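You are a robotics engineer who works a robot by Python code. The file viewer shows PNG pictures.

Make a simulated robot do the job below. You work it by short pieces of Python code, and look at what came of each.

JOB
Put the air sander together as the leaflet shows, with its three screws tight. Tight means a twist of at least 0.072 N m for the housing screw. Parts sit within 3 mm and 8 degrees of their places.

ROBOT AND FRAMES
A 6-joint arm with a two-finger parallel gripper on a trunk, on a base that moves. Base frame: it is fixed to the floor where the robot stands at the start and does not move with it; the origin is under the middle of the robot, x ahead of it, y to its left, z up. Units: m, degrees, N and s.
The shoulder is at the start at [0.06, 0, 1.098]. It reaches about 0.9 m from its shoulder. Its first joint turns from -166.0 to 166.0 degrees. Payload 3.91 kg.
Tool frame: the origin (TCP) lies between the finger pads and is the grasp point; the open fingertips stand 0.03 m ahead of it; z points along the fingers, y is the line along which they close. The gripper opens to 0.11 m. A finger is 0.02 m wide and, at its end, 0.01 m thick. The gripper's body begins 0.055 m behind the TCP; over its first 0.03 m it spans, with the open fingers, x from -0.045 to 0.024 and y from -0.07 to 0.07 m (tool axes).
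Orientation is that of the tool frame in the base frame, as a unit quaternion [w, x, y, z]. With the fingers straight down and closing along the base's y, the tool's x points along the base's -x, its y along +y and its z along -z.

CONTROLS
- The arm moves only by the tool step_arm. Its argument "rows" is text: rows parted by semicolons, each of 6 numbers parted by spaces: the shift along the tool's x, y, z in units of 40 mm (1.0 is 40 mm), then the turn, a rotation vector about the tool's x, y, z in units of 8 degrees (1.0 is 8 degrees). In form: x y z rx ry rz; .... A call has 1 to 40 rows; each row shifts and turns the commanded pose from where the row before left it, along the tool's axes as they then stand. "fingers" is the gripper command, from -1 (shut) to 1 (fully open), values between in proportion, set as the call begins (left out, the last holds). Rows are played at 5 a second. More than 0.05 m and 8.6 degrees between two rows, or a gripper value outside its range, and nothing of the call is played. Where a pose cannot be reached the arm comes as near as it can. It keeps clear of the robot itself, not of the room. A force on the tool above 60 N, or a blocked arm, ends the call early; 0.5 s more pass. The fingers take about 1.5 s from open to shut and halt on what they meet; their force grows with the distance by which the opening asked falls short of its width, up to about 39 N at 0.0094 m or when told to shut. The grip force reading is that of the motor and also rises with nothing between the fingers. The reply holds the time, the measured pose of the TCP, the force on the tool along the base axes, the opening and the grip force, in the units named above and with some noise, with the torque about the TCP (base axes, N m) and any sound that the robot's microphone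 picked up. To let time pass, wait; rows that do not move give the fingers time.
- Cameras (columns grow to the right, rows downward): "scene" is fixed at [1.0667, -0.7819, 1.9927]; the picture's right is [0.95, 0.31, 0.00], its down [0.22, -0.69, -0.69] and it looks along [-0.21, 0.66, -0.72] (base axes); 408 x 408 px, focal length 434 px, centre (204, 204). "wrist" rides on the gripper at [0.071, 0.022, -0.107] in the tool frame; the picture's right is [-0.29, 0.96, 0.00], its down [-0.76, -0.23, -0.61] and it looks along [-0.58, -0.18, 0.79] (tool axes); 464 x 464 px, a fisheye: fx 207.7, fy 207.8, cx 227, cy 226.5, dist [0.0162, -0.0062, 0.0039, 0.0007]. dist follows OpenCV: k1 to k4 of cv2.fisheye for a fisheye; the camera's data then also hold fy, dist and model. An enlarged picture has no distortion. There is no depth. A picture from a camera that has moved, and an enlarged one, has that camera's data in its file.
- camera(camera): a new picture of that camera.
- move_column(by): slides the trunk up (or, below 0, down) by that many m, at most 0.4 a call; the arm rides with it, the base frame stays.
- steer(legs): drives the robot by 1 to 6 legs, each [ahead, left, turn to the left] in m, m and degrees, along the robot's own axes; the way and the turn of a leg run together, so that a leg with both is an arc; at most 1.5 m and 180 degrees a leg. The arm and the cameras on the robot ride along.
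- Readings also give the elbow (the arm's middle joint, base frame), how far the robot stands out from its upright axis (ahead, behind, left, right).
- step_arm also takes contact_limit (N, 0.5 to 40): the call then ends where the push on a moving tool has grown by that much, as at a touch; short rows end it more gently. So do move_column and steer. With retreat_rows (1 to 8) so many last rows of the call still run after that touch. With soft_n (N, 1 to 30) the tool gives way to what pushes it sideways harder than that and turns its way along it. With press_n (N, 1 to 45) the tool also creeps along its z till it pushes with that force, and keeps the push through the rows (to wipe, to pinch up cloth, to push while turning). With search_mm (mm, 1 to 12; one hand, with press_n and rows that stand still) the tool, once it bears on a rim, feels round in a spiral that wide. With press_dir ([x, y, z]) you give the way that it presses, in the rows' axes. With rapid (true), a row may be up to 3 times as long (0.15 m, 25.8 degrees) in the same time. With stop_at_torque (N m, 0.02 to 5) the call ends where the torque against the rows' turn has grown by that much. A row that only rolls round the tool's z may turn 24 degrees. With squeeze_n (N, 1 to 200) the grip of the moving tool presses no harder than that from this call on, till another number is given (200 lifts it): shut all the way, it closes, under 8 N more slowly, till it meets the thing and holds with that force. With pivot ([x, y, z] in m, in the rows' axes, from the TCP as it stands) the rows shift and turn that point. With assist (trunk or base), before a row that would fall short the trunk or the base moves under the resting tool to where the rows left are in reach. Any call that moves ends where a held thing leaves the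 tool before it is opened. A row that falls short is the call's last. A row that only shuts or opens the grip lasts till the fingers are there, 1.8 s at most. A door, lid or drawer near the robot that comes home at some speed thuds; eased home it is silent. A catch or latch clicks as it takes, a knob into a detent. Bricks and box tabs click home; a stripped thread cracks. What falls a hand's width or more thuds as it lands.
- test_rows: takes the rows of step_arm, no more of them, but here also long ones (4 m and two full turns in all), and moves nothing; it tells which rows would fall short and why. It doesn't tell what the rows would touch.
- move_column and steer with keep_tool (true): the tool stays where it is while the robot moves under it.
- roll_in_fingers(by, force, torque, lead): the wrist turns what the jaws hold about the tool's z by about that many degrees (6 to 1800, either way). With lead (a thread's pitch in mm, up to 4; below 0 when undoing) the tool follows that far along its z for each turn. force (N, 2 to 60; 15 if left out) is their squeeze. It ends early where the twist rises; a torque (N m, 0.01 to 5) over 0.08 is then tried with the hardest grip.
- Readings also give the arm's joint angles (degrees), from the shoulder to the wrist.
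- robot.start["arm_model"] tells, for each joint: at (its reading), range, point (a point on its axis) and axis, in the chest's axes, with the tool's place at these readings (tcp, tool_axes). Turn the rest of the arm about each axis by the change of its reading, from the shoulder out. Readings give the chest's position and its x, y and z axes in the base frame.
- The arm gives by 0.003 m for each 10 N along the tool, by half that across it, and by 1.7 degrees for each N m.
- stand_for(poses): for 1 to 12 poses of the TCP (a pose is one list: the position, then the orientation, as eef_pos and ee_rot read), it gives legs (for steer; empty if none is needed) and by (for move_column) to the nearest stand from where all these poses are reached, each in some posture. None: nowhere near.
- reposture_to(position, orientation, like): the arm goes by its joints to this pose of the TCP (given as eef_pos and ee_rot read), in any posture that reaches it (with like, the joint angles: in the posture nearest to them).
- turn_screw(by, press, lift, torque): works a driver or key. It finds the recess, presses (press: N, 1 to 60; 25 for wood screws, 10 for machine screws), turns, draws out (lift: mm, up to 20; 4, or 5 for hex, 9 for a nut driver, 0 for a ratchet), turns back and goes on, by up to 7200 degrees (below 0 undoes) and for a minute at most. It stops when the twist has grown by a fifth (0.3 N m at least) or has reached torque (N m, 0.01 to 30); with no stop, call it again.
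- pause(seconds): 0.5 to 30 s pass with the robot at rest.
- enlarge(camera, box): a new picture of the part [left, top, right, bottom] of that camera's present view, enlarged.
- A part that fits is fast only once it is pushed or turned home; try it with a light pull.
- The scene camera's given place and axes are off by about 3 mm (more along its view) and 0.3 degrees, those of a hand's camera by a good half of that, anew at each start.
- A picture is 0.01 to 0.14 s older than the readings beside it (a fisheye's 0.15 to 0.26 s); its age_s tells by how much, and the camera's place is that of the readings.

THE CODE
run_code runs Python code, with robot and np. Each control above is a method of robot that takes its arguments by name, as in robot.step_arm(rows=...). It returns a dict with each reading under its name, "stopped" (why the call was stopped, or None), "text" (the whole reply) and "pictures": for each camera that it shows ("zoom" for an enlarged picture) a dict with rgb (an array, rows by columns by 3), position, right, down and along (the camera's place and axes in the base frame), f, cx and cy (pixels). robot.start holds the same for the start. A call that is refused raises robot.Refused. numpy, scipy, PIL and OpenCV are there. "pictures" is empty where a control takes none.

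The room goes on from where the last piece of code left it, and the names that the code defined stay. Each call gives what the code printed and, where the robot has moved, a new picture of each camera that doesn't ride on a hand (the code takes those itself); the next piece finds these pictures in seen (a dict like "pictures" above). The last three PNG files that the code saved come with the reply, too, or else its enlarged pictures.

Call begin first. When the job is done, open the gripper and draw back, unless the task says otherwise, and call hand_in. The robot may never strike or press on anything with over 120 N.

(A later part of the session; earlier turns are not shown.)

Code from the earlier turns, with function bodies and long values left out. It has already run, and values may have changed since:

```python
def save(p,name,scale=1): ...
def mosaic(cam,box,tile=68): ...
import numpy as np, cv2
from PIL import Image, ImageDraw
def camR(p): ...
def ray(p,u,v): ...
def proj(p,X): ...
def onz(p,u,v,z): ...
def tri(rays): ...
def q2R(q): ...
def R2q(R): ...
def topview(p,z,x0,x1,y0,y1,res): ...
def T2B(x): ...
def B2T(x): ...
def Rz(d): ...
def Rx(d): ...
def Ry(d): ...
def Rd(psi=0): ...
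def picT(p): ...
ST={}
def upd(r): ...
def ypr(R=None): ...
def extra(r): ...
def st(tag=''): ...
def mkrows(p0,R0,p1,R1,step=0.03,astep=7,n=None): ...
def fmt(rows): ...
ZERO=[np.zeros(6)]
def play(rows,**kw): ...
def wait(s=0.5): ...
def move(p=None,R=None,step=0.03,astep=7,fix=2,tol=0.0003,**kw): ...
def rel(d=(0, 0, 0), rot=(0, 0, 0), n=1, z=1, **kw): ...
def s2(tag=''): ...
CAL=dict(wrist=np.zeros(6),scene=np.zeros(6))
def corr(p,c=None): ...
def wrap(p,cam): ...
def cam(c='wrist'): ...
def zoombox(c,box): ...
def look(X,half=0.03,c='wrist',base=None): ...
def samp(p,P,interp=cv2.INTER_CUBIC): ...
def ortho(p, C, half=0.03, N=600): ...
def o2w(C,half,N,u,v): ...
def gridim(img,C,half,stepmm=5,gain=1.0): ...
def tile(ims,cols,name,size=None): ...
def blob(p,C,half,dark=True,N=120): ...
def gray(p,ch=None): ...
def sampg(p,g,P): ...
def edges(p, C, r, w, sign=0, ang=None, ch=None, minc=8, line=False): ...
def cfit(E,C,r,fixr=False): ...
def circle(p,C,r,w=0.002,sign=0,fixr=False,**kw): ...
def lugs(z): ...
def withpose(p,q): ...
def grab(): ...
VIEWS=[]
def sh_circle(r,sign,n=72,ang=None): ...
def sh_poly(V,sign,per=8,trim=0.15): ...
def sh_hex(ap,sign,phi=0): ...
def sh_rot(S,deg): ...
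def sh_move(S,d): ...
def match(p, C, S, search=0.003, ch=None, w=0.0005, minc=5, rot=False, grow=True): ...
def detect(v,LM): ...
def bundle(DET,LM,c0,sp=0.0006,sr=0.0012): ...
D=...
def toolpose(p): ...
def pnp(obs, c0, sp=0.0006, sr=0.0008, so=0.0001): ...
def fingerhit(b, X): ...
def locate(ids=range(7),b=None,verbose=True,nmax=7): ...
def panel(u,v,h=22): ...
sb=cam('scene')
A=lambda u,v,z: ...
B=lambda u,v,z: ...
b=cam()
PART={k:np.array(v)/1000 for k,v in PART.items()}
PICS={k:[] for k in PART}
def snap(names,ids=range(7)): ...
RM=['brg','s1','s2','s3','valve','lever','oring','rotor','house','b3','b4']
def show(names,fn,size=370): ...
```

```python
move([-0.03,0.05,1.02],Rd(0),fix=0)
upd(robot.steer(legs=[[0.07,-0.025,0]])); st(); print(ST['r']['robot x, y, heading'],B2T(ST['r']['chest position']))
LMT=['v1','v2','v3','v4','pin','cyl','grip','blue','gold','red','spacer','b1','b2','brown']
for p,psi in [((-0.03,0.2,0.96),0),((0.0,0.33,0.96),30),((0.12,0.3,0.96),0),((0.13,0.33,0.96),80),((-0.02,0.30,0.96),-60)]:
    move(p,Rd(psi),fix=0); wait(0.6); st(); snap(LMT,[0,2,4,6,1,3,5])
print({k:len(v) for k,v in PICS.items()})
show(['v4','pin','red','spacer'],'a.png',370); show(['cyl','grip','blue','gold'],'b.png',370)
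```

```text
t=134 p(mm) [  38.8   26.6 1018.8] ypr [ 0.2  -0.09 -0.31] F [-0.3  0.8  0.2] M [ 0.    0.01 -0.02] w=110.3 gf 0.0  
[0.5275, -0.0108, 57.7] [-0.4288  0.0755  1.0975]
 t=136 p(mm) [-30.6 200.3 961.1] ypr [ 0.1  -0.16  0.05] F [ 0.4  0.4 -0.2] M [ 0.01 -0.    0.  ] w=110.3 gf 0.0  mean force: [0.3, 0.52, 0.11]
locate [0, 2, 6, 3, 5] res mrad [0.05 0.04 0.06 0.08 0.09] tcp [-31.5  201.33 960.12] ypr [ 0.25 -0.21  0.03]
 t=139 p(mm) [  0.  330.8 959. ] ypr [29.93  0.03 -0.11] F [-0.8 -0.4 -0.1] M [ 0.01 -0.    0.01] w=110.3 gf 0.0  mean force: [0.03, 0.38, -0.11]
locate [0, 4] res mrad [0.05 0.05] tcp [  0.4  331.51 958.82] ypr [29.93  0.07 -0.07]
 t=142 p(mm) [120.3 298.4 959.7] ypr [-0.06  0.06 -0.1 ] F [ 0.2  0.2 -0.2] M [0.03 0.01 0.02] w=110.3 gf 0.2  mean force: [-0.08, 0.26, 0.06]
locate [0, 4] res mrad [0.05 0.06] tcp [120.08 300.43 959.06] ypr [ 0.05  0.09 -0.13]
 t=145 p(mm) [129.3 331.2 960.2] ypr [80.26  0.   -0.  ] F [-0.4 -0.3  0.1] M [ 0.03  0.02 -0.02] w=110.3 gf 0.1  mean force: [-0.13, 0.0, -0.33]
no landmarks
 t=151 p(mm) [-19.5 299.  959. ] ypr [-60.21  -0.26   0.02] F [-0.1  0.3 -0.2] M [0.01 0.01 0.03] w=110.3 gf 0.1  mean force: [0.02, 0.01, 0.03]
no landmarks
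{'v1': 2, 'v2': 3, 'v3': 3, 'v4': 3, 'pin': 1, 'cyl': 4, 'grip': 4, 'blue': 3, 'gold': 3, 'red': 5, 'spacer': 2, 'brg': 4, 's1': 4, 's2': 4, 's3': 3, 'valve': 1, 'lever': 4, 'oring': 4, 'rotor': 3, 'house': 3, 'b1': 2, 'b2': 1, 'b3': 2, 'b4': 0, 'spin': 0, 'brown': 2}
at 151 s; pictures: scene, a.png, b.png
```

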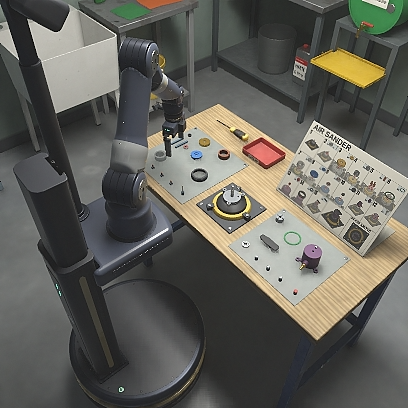

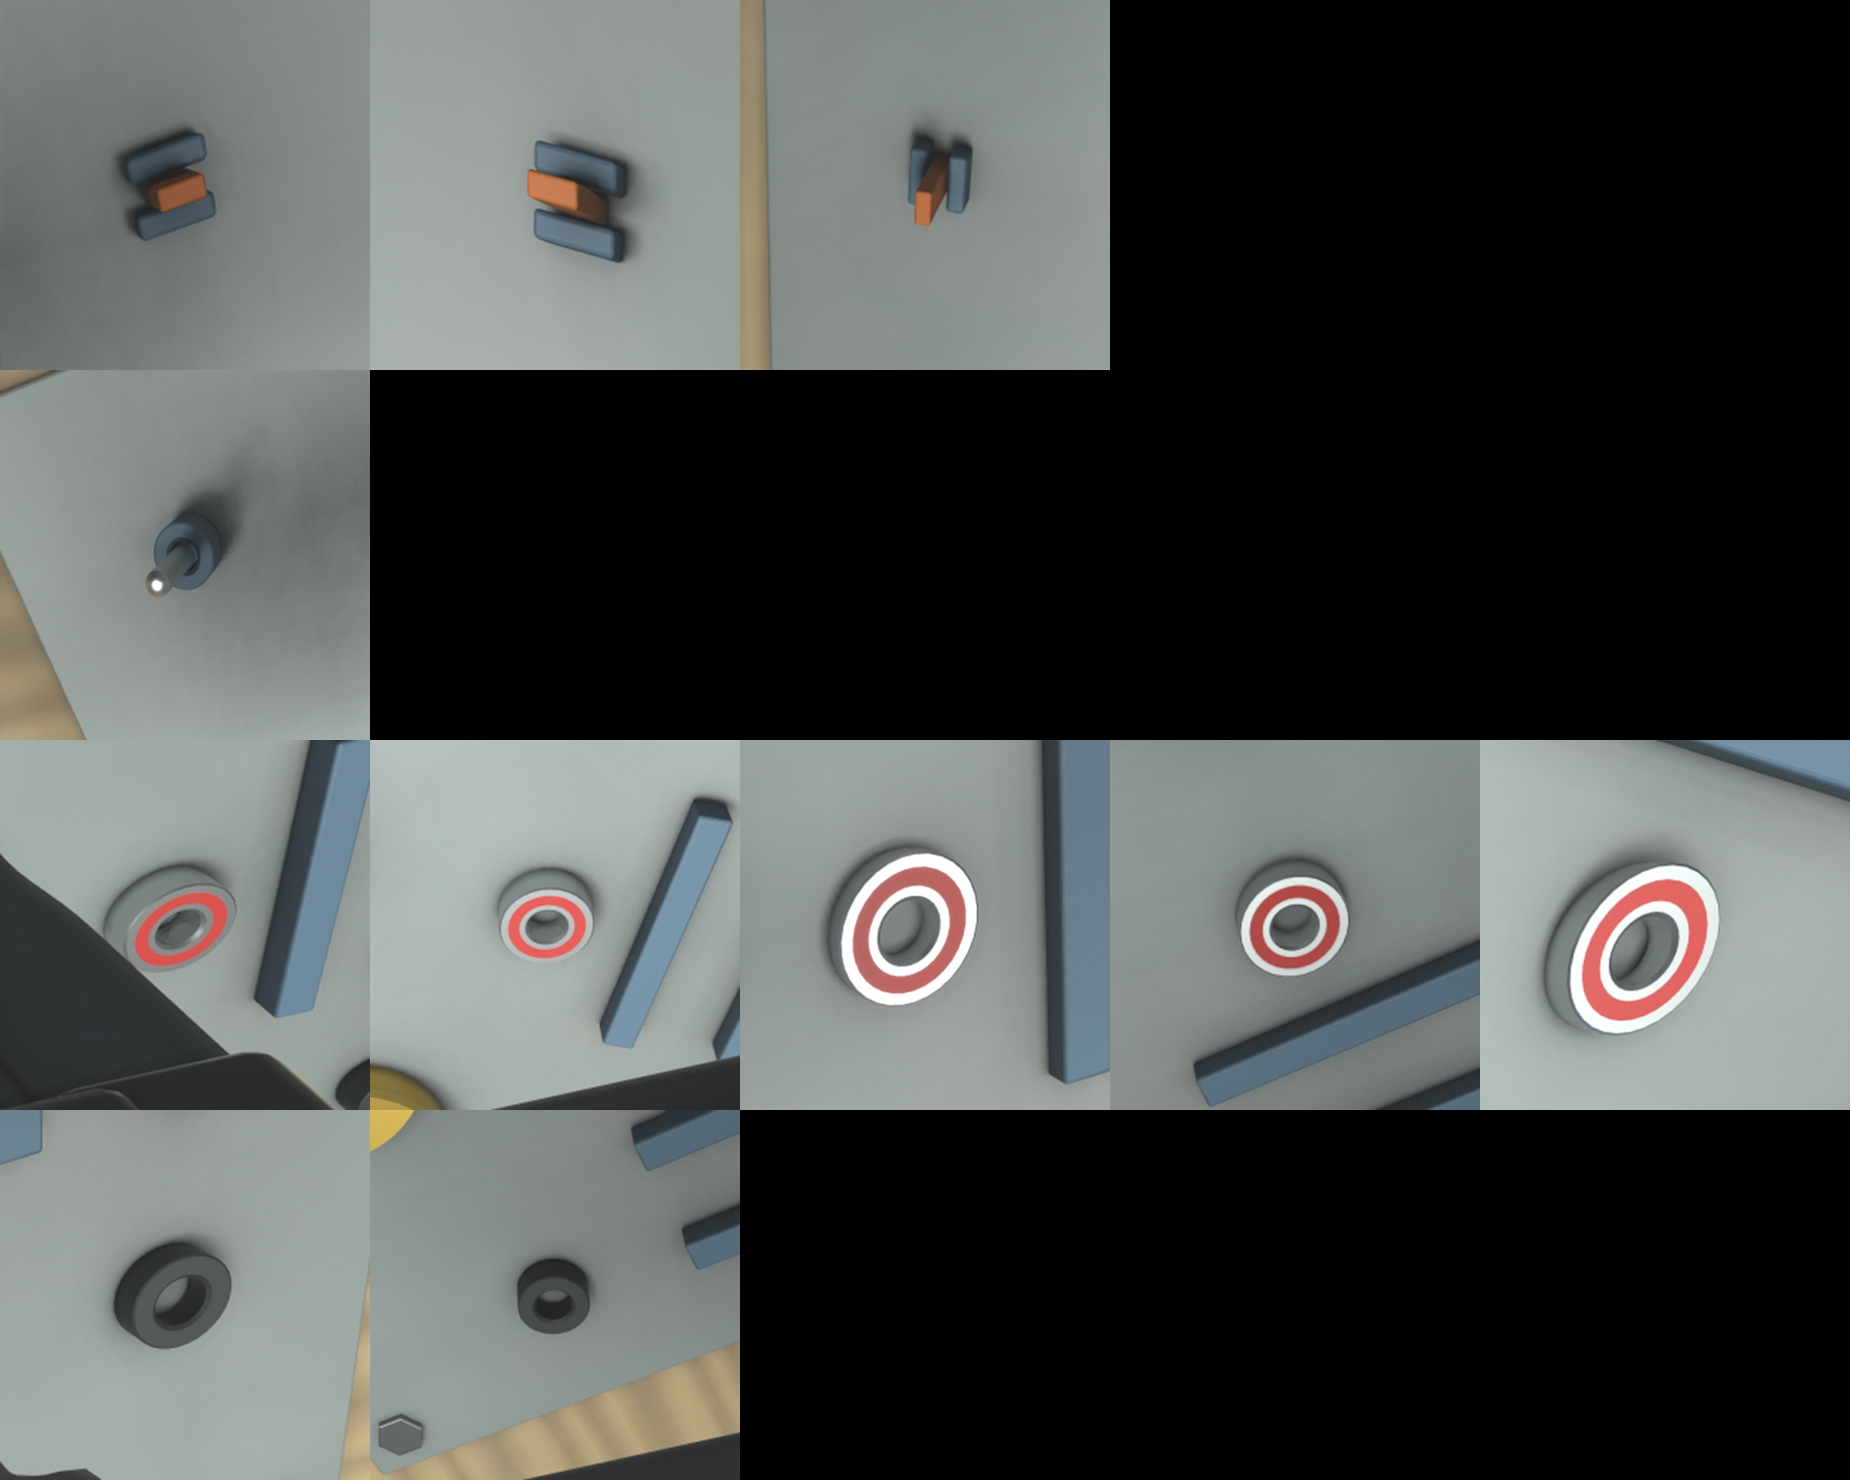

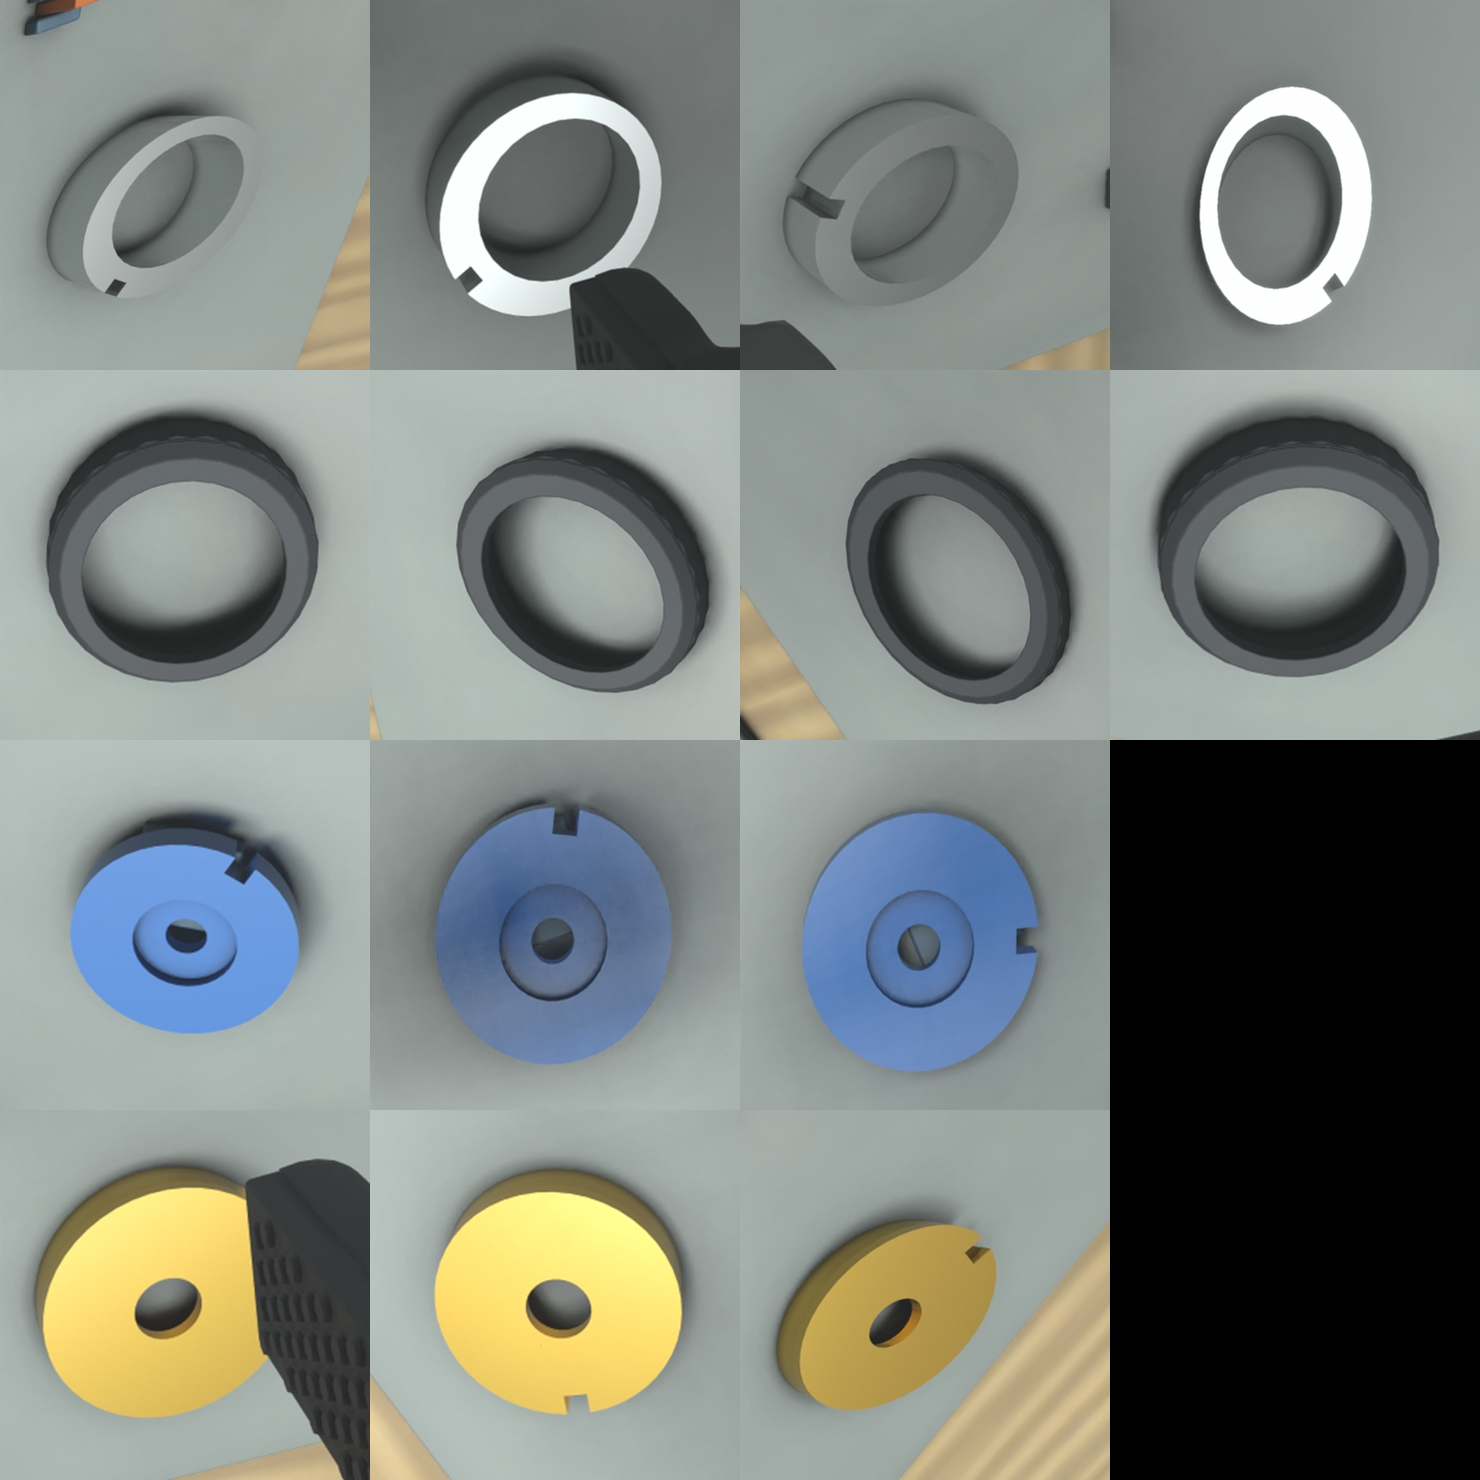

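```python
CL=dict(brg=(464,[(231,246),(228,250),(233,246),(224,247)]),s1=(464,[(221,254),(232,257),(227,253),(228,250)]),oring=(464,[(237,228),(228,226),(211,243),(247,237)]),rotor=(464,[(232,263),(233,257),(229,261)]),house=(464,[(225,287),(230,288),(339,342)]),
 red=(370,[(180,188),(177,187),(169,190),(184,187),(163,210)]),spacer=(370,[(182,191),(183,194)]),gold=(370,[(167,199),(188,198),(155,213)]),blue=(370,[(185,203),(183,202),(180,208)]),grip=(370,[(184,200),(202,213),(209,217),(190,202)]),cyl=(370,[(178,200),(190,200),(183,212),(170,202)]),v4=(370,[(183,192),(183,190),(184,207)]))
TOP={}
for n,(s,uv) in CL.items():
    X,e=tri([ray(p,u*464/s,v*464/s) for p,(u,v) in zip(PICS[n],uv)]); TOP[n]=X; print(n,np.round(X*1000,2),np.round(np.array(e)*1000,2))
def og(p,C,half,N=600,step=5,gain=1): return gridim(ortho(p,C,half,N),C,half,step,gain)
tile([og(PICS['brg'][0],TOP['brg'],0.016),og(PICS['s1'][0],TOP['s1'],0.008,step=2),og(PICS['oring'][0],TOP['oring'],0.033),og(PICS['rotor'][1],TOP['rotor'],0.018),og(PICS['red'][2],TOP['red'],0.013),og(PICS['spacer'][0],TOP['spacer'],0.012),og(PICS['gold'][1],TOP['gold'],0.028),og(PICS['blue'][1],TOP['blue'],0.028),og(PICS['cyl'][3],TOP['cyl'],0.028)],3,'a.png')
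```

```text
brg [ -69.91 -163.13  808.64] [0.19 0.25 0.09 0.22]
s1 [ -83.43 -230.36  819.23] [0.19 0.04 0.25 0.13]
oring [  82.05 -247.27  798.85] [0.93 1.12 0.96 1.04]
rotor [ 108.38 -157.62  820.52] [0.17 0.23 0.08]
house [  49.05 -354.49  860.65] [0.29 0.15 0.15]
red [102.23 394.11 808.85] [0.12 0.19 0.73 0.95 0.46]
spacer [169.15 452.66 804.83] [0.62 0.62]
gold [185.79 366.64 812.48] [0.59 0.83 0.38]
blue [100.28 318.61 814.56] [0.26 0.82 0.59]
grip [ 29.05 214.05 819.34] [0.36 0.81 0.57 1.3 ]
cyl [-24.41 411.42 819.79] [0.58 0.11 0.6  0.18]
v4 [-85.03 250.8  821.25] [0.19 0.2  0.28]
at 151 s; pictures: a.png
```

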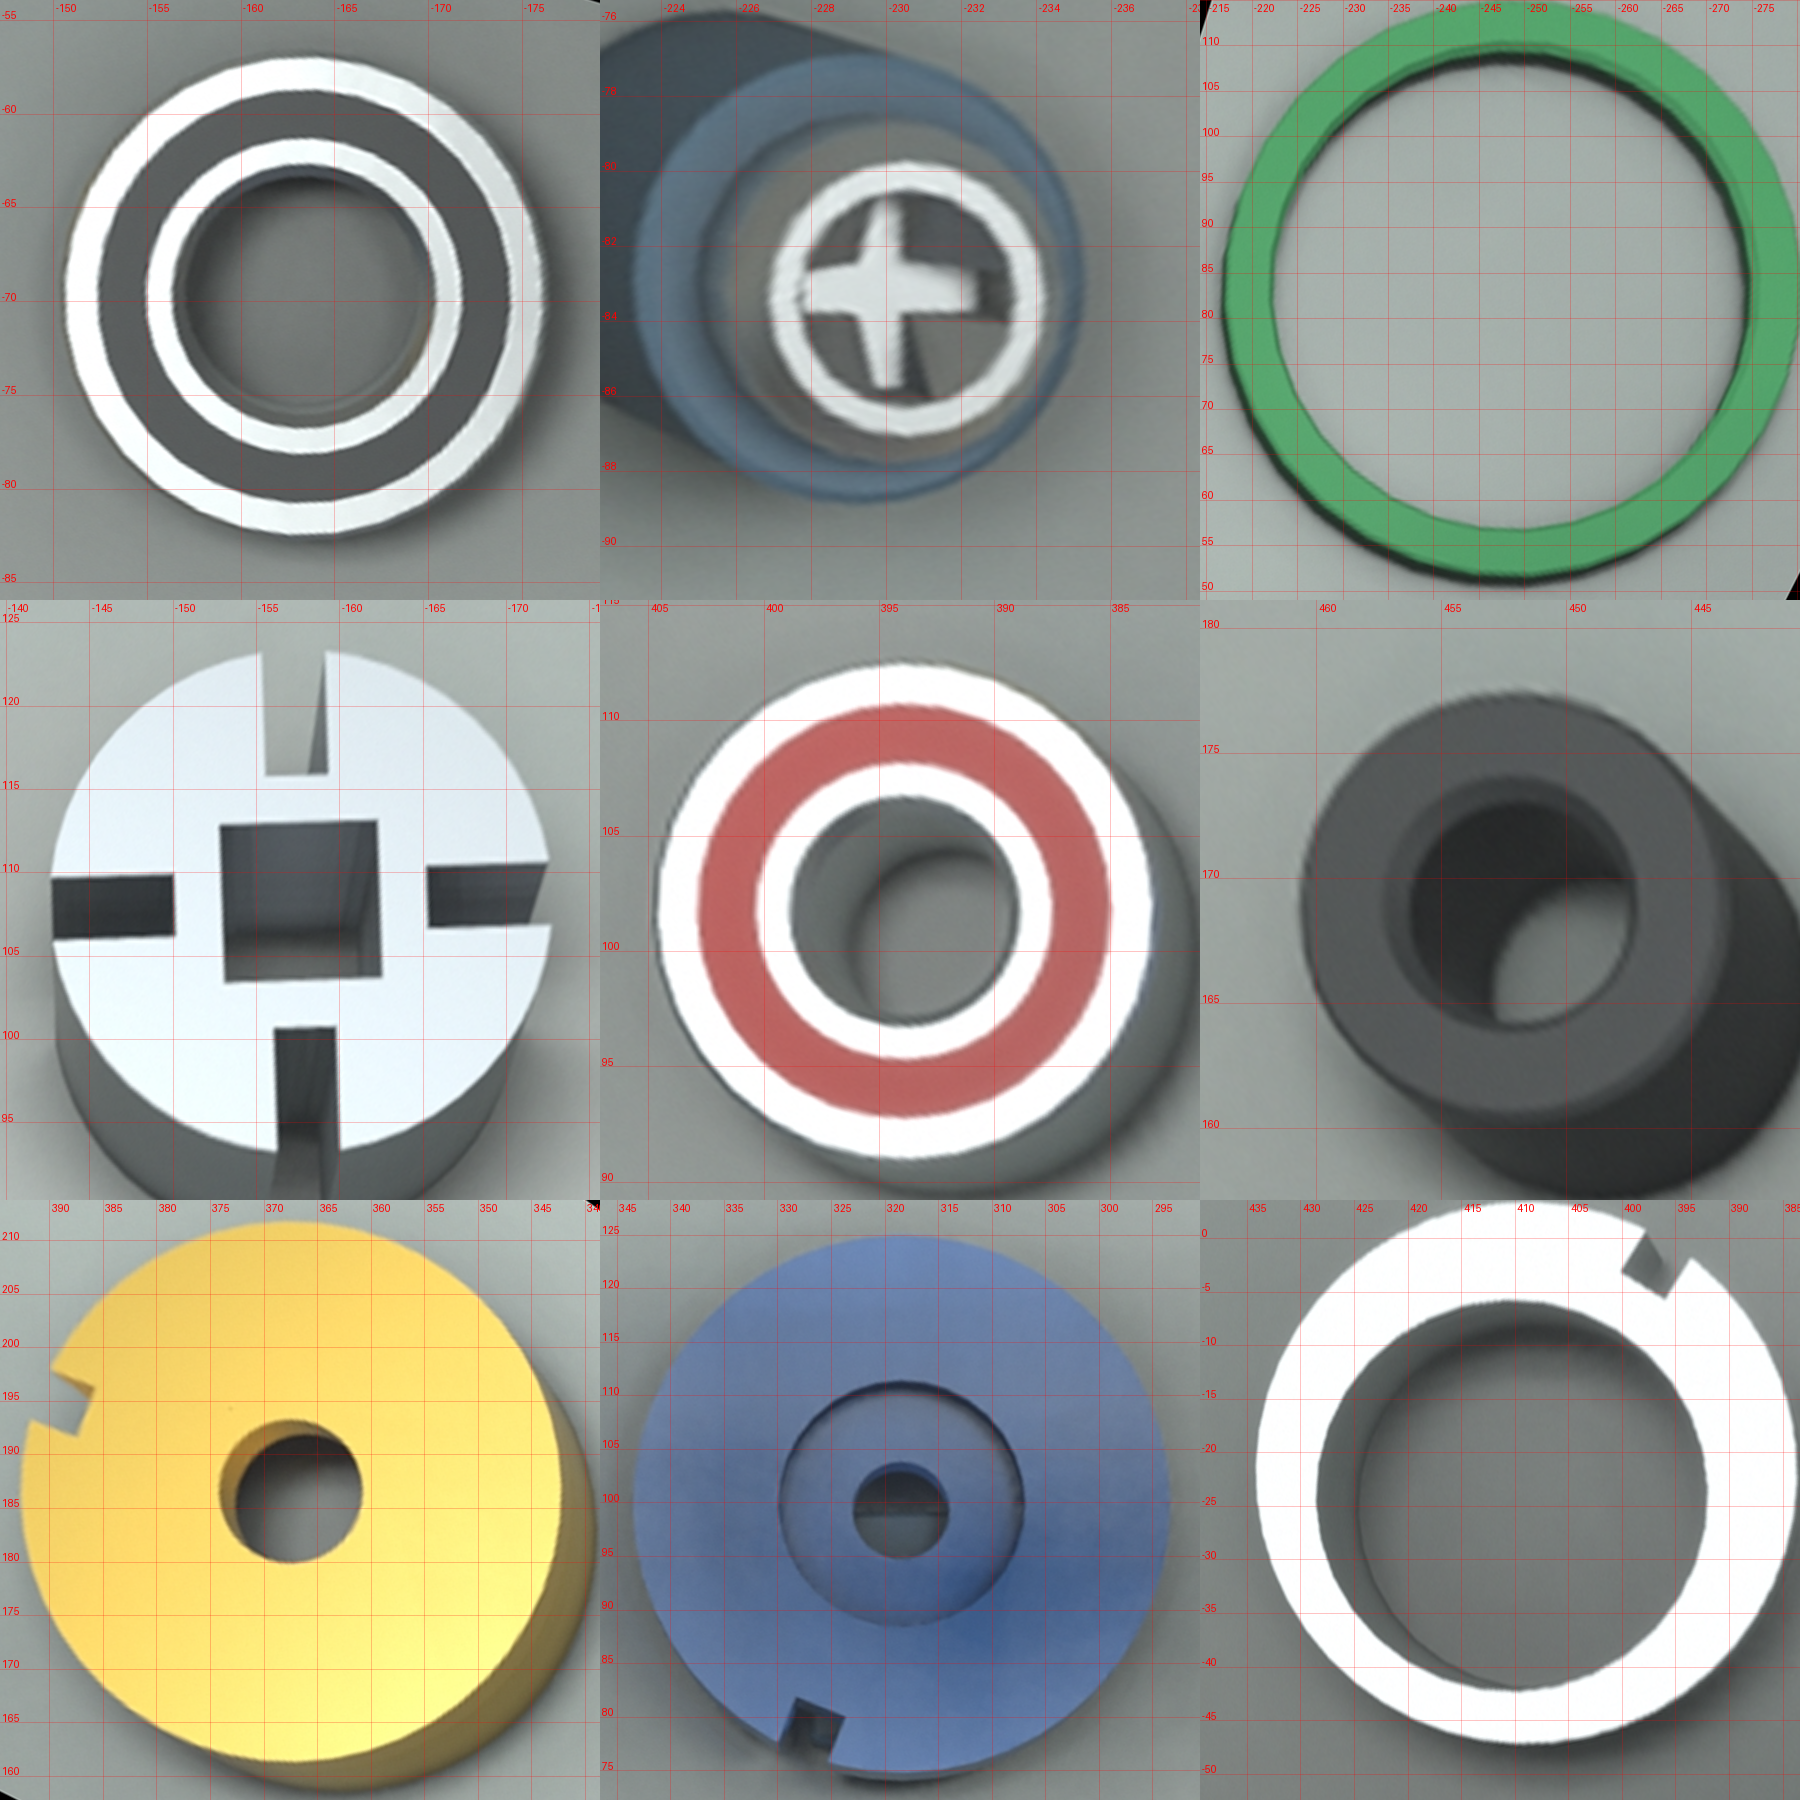

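```python
RING=[corr(v['ring'],CAL['wrist']+D[k]) for k,v in enumerate(VIEWS)]
def mvfit(pics,C,S,search=0.002,minq=0.5,its=3,verbose=True,**kw):
    C=np.array(C,float)
    for it in range(its):
        rs=[];ms=[]
        for p in pics:
            m=match(p,C,S,search if it<2 else 0.0006,**kw)
            if m and m[1]>=minq:
                d=m[0]-p['position']; rs.append((p['position'],d/np.linalg.norm(d))); ms.append(m)
        if len(rs)<2: print('too few',len(rs)); return None
        C,e=tri(rs)
    if verbose: print(np.round(C*1000,2),'n',len(rs),'err',np.round(np.array(e)*1000,2),'grow',np.round(np.median([m[2] for m in ms])*1000,2),'turn',np.round(np.median([m[3] for m in ms]),2))
    return C
CF=np.array([0.01603,0.00557,0.8605])
CF=mvfit(RING,CF,sh_circle(0.0325,-1),0.003,0.4)
# side views of the spindle: vertical plane through its axis, facing the camera
def side(p,C,z0,z1,half,res=0.00006):
    d=(C-p['position'])[:2]; d/=np.linalg.norm(d); e=np.array([d[1],-d[0]])
    S,Z=np.meshgrid(np.arange(-half,half,res)+res/2,np.arange(z1,z0,-res)-res/2)
    im=Image.fromarray(samp(p,np.stack([C[0]+S*e[0],C[1]+S*e[1],Z],-1))); dr=ImageDraw.Draw(im,'RGBA')
    for k in range(int(np.ceil(z0*200))*5,int(z1*1000)+1,5):
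        y=(z1-k/1000)/res; dr.line([0,y,im.width,y],fill=(255,0,0,70)); dr.text((2,y-11),str(k),fill=(255,0,0,255))
    for k in range(-int(half*500)*2,int(half*1000)+1,2):
        x=(k/1000+half)/res; dr.line([x,0,x,im.height],fill=(255,0,0,120 if k==0 else 40))
    return im
zs=look([0.016,0.0056,0.885],0.04,'scene')
tile([side(RING[k],CF,0.85,0.92,0.012,0.00008) for k in (1,5,9,13,14)]+[side(zs,CF,0.85,0.92,0.012,0.00008)],6,'a.png')
PH=CF+[0.0162,-0.016,0]
tile([og(RING[k],PH,0.006,450,1) for k in (0,1,4,6,7,8,11,13)],4,'b.png')
```

```text
[ 16.03   5.58 860.56] n 17 err [0.02 0.05 0.03 0.02 0.02 0.01 0.07 0.09 0.02 0.06 0.05 0.03 0.04 0.06 0.02 0.08 0.07] grow 0.47 turn 0.0
at 151 s; pictures: a.png, b.png
```

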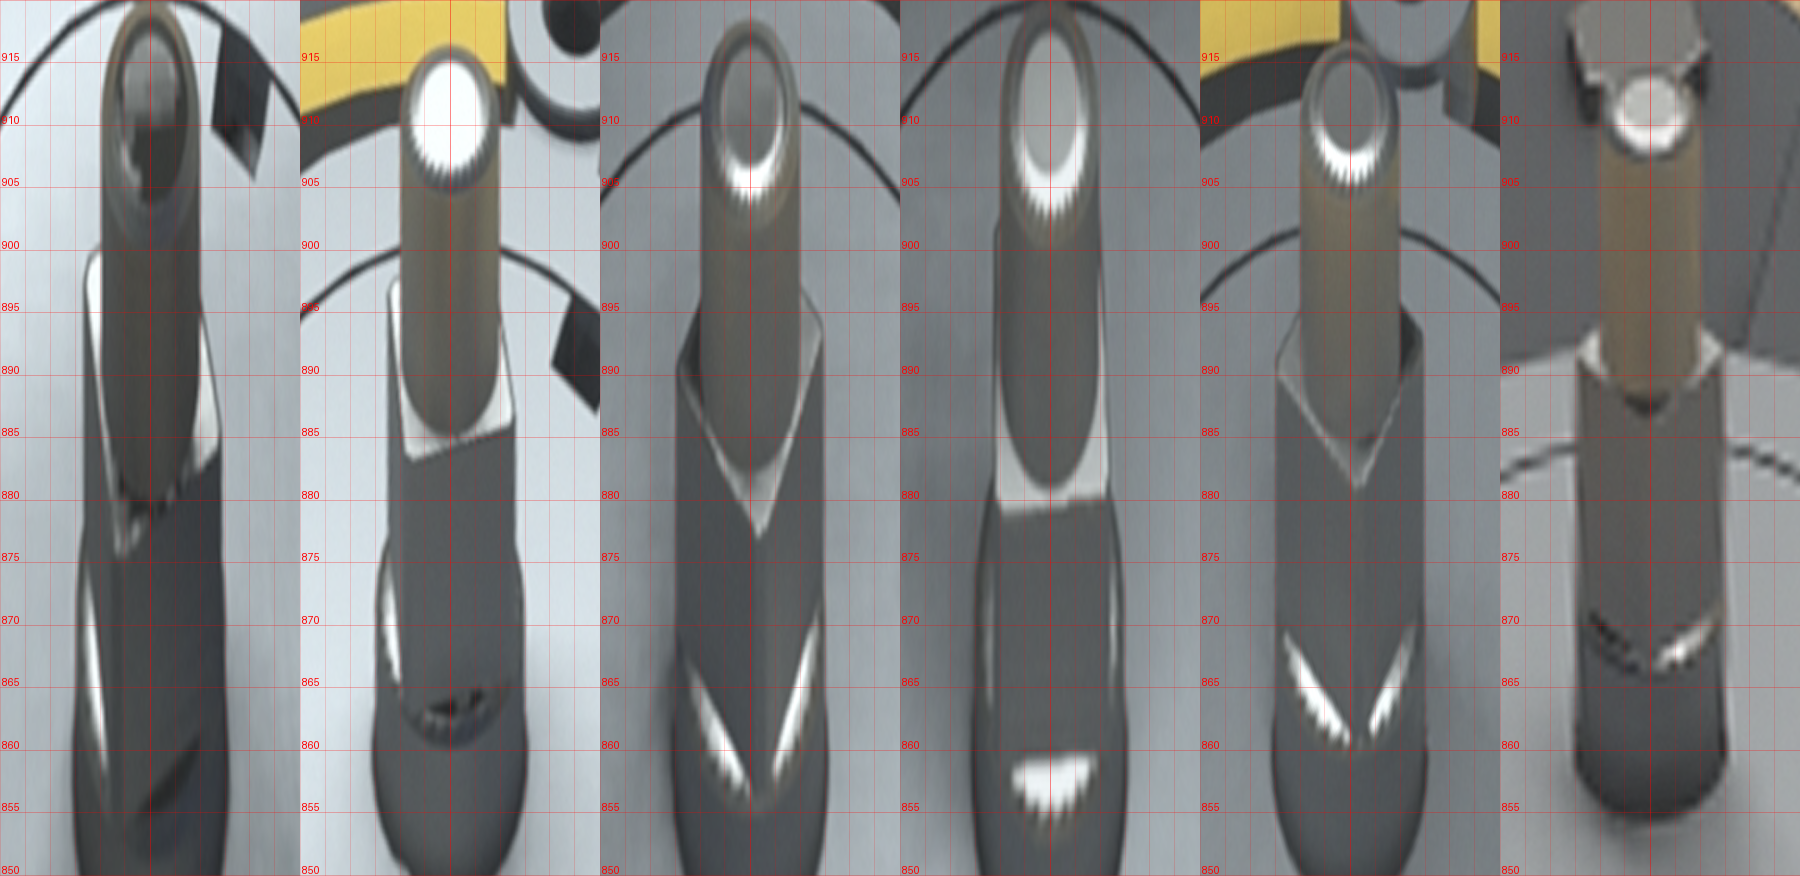

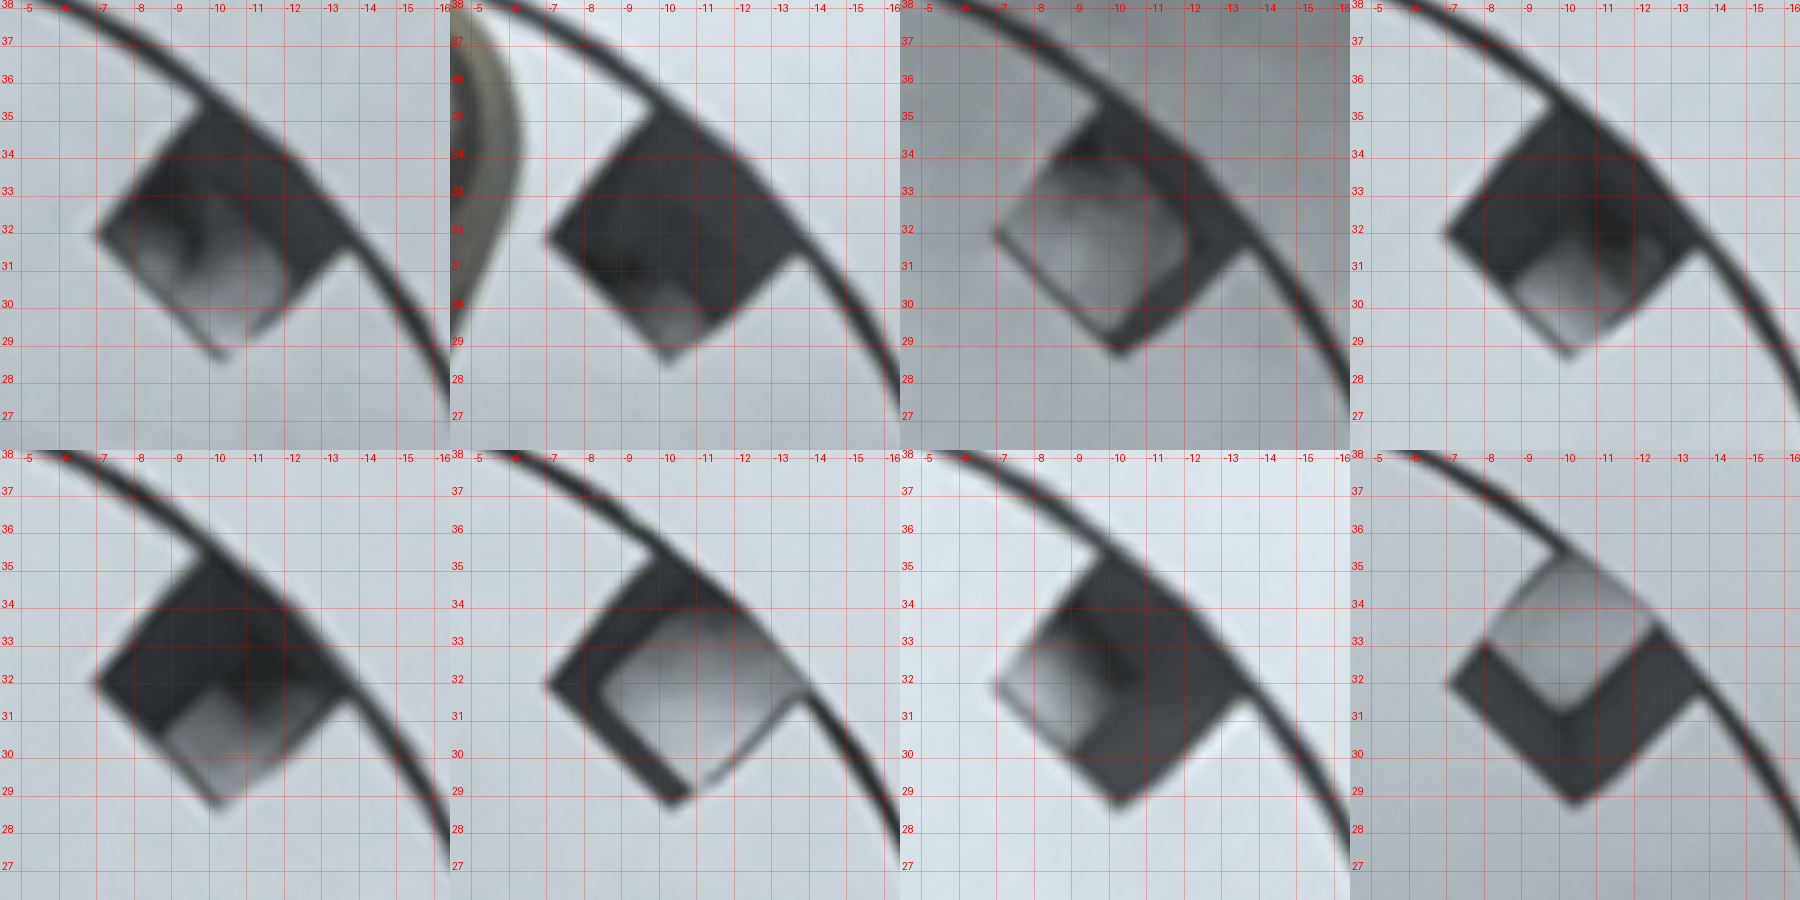

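```python
def grip(wmm=None,val=None,n=1,**kw):
    v=val if val is not None else np.clip(2*wmm/110.3-1,-1,1)
    return play(ZERO*n,fingers=float(v),**kw)
move([-0.06,0.0,0.98],Rd(45),fix=0); wait(); c,b=locate(); tp,tR=toolpose(b)
ims=[]
def tview(p,tp,tR,xs,ys,zs,res=0.0001):
    # a plane in the tool frame; one of xs, ys, zs is a number
    ax=[xs,ys,zs]; fr=[i for i in range(3) if np.ndim(ax[i])]
    U,V=np.meshgrid(np.arange(*ax[fr[0]],res)+res/2,np.arange(*ax[fr[1]],res)+res/2)
    P=np.zeros(U.shape+(3,)); P[...,fr[0]]=U; P[...,fr[1]]=V; k=3-sum(fr); P[...,k]=ax[k]
    im=Image.fromarray(samp(p,tp+P@tR.T)); dr=ImageDraw.Draw(im,'RGBA')
    for j in(0,1):
        lo,hi=ax[fr[j]]
        for m in range(int(np.ceil(lo*200))*5,int(hi*1000)+1,5):
            x=(m/1000-lo)/res
            if j==0: dr.line([x,0,x,im.height],fill=(255,0,0,70)); dr.text((x+2,2),'xyz'[fr[0]]+str(m),fill=(255,0,0,255))
            else: dr.line([0,x,im.width,x],fill=(255,0,0,70)); dr.text((2,x+2),'xyz'[fr[1]]+str(m),fill=(255,0,0,255))
    return im
def bright(p,g=0.6): q=dict(p); q['rgb']=(255*(p['rgb']/255.)**g).astype(np.uint8); return q
FP={}
for w in (30,0):
    grip(w); wait(); st(); b=corr(cam(),c); tp,tR=toolpose(b)
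    z=corr(look(tp+tR@[0,0,0.012],0.04,base=b),c); s=look(tp,0.08,'scene'); FP[w]=(z,s,tp,tR)
    ims+=[bright(z)['rgb'],bright(s)['rgb']]
tile(ims,2,'a.png',800)
```

```text
locate [2, 3, 4, 5, 6] res mrad [0.03 0.02 0.11 0.08 0.1 ] tcp [-60.98   1.97 978.45] ypr [45.03  0.32  0.14]
 t=158 p(mm) [-60.2   1.7 978.6] ypr [44.95  0.46  0.05] F [0.3 0.2 0.5] M [-0.02 -0.01 -0.04] w=30.3 gf 0.0  mean force: [-0.06, -0.18, -0.09]
 t=159 p(mm) [-60.7   2.1 979.2] ypr [44.95  0.46  0.05] F [ 0.1 -0.1  0.1] M [-0.01 -0.01 -0.02] w=0.3 gf 27.9  mean force: [0.54, 0.06, -0.58]
at 159 s; pictures: scene, a.png
```

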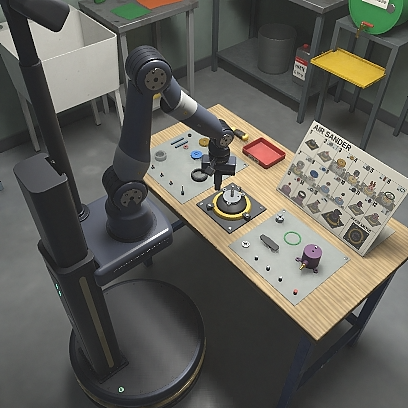

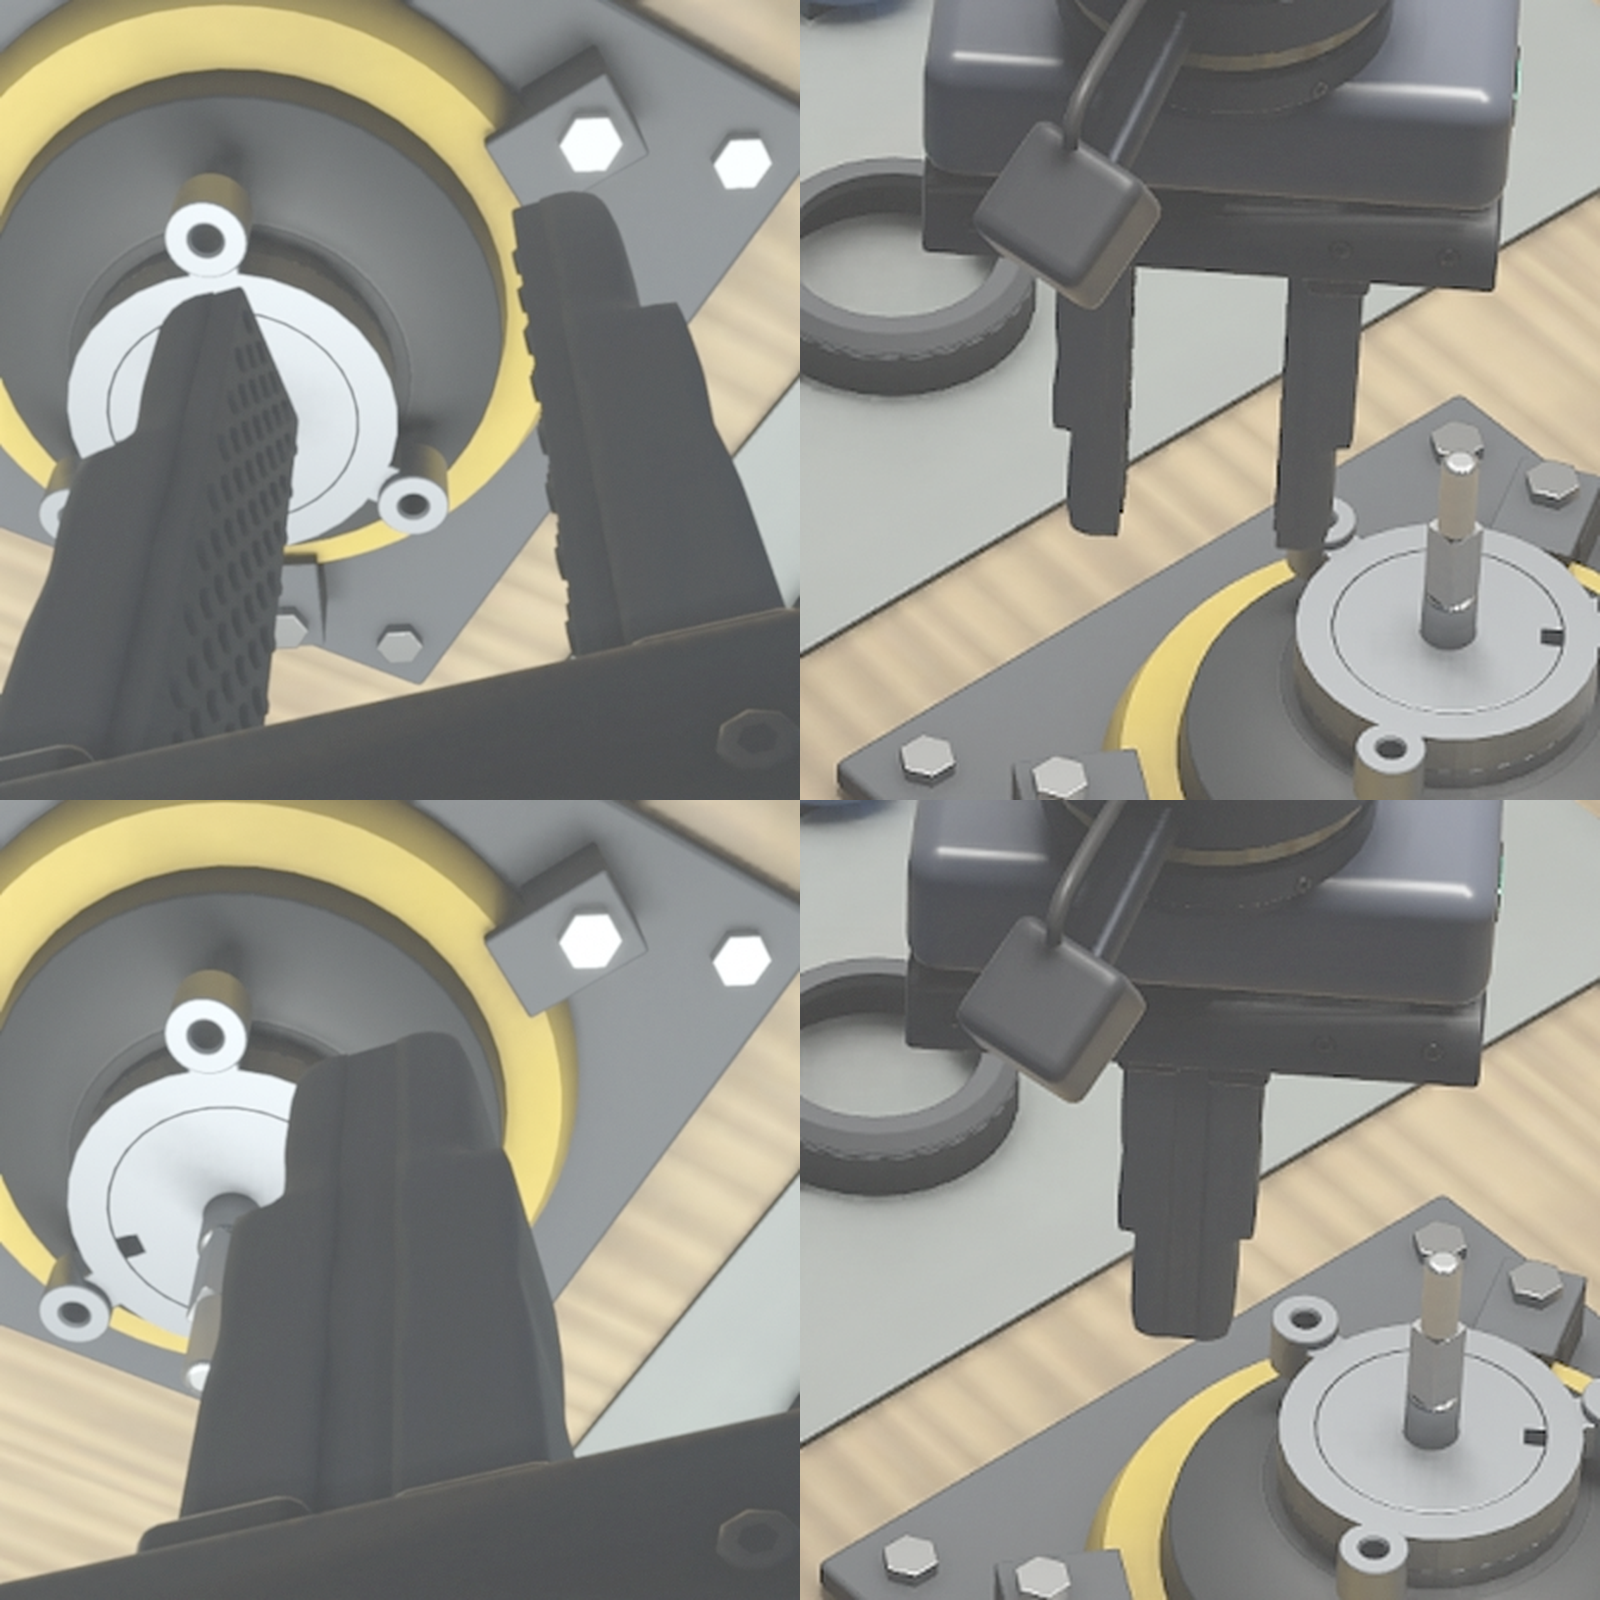

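```python
ims=[]
for w in (110.3,60):
    grip(w); wait(); c,b=locate(); tp,tR=toolpose(b); ww=ST['r']['grip_width']
    z=corr(look(tp+tR@[0,-ww/2,0.008],0.035,base=b),c); z2=corr(look(tp+tR@[0,ww/2,0.015],0.03,base=b),c); FP[w]=(z,z2,tp,tR,ww)
    ims+=[tview(bright(z,0.5),tp,tR,(-0.02,0.02),-ww/2,(-0.015,0.035),0.00008),tview(bright(z2,0.5),tp,tR,(-0.02,0.02),ww/2,(-0.015,0.035),0.00008),tview(bright(z,0.5),tp,tR,(-0.02,0.02),(-ww/2-0.025,-ww/2+0.025),0.03,0.00008)]
tile(ims,3,'a.png')
```

```text
locate [2, 3, 4, 5, 6] res mrad [0.07 0.04 0.07 0.04 0.06] tcp [-61.19   1.61 978.04] ypr [45.01  0.02  0.08]
locate [1, 3, 4, 5, 6] res mrad [0.11 0.02 0.15 0.   0.05] tcp [-61.4    2.3  978.24] ypr [45.02  0.08  0.05]
at 163 s; pictures: scene, a.png
```

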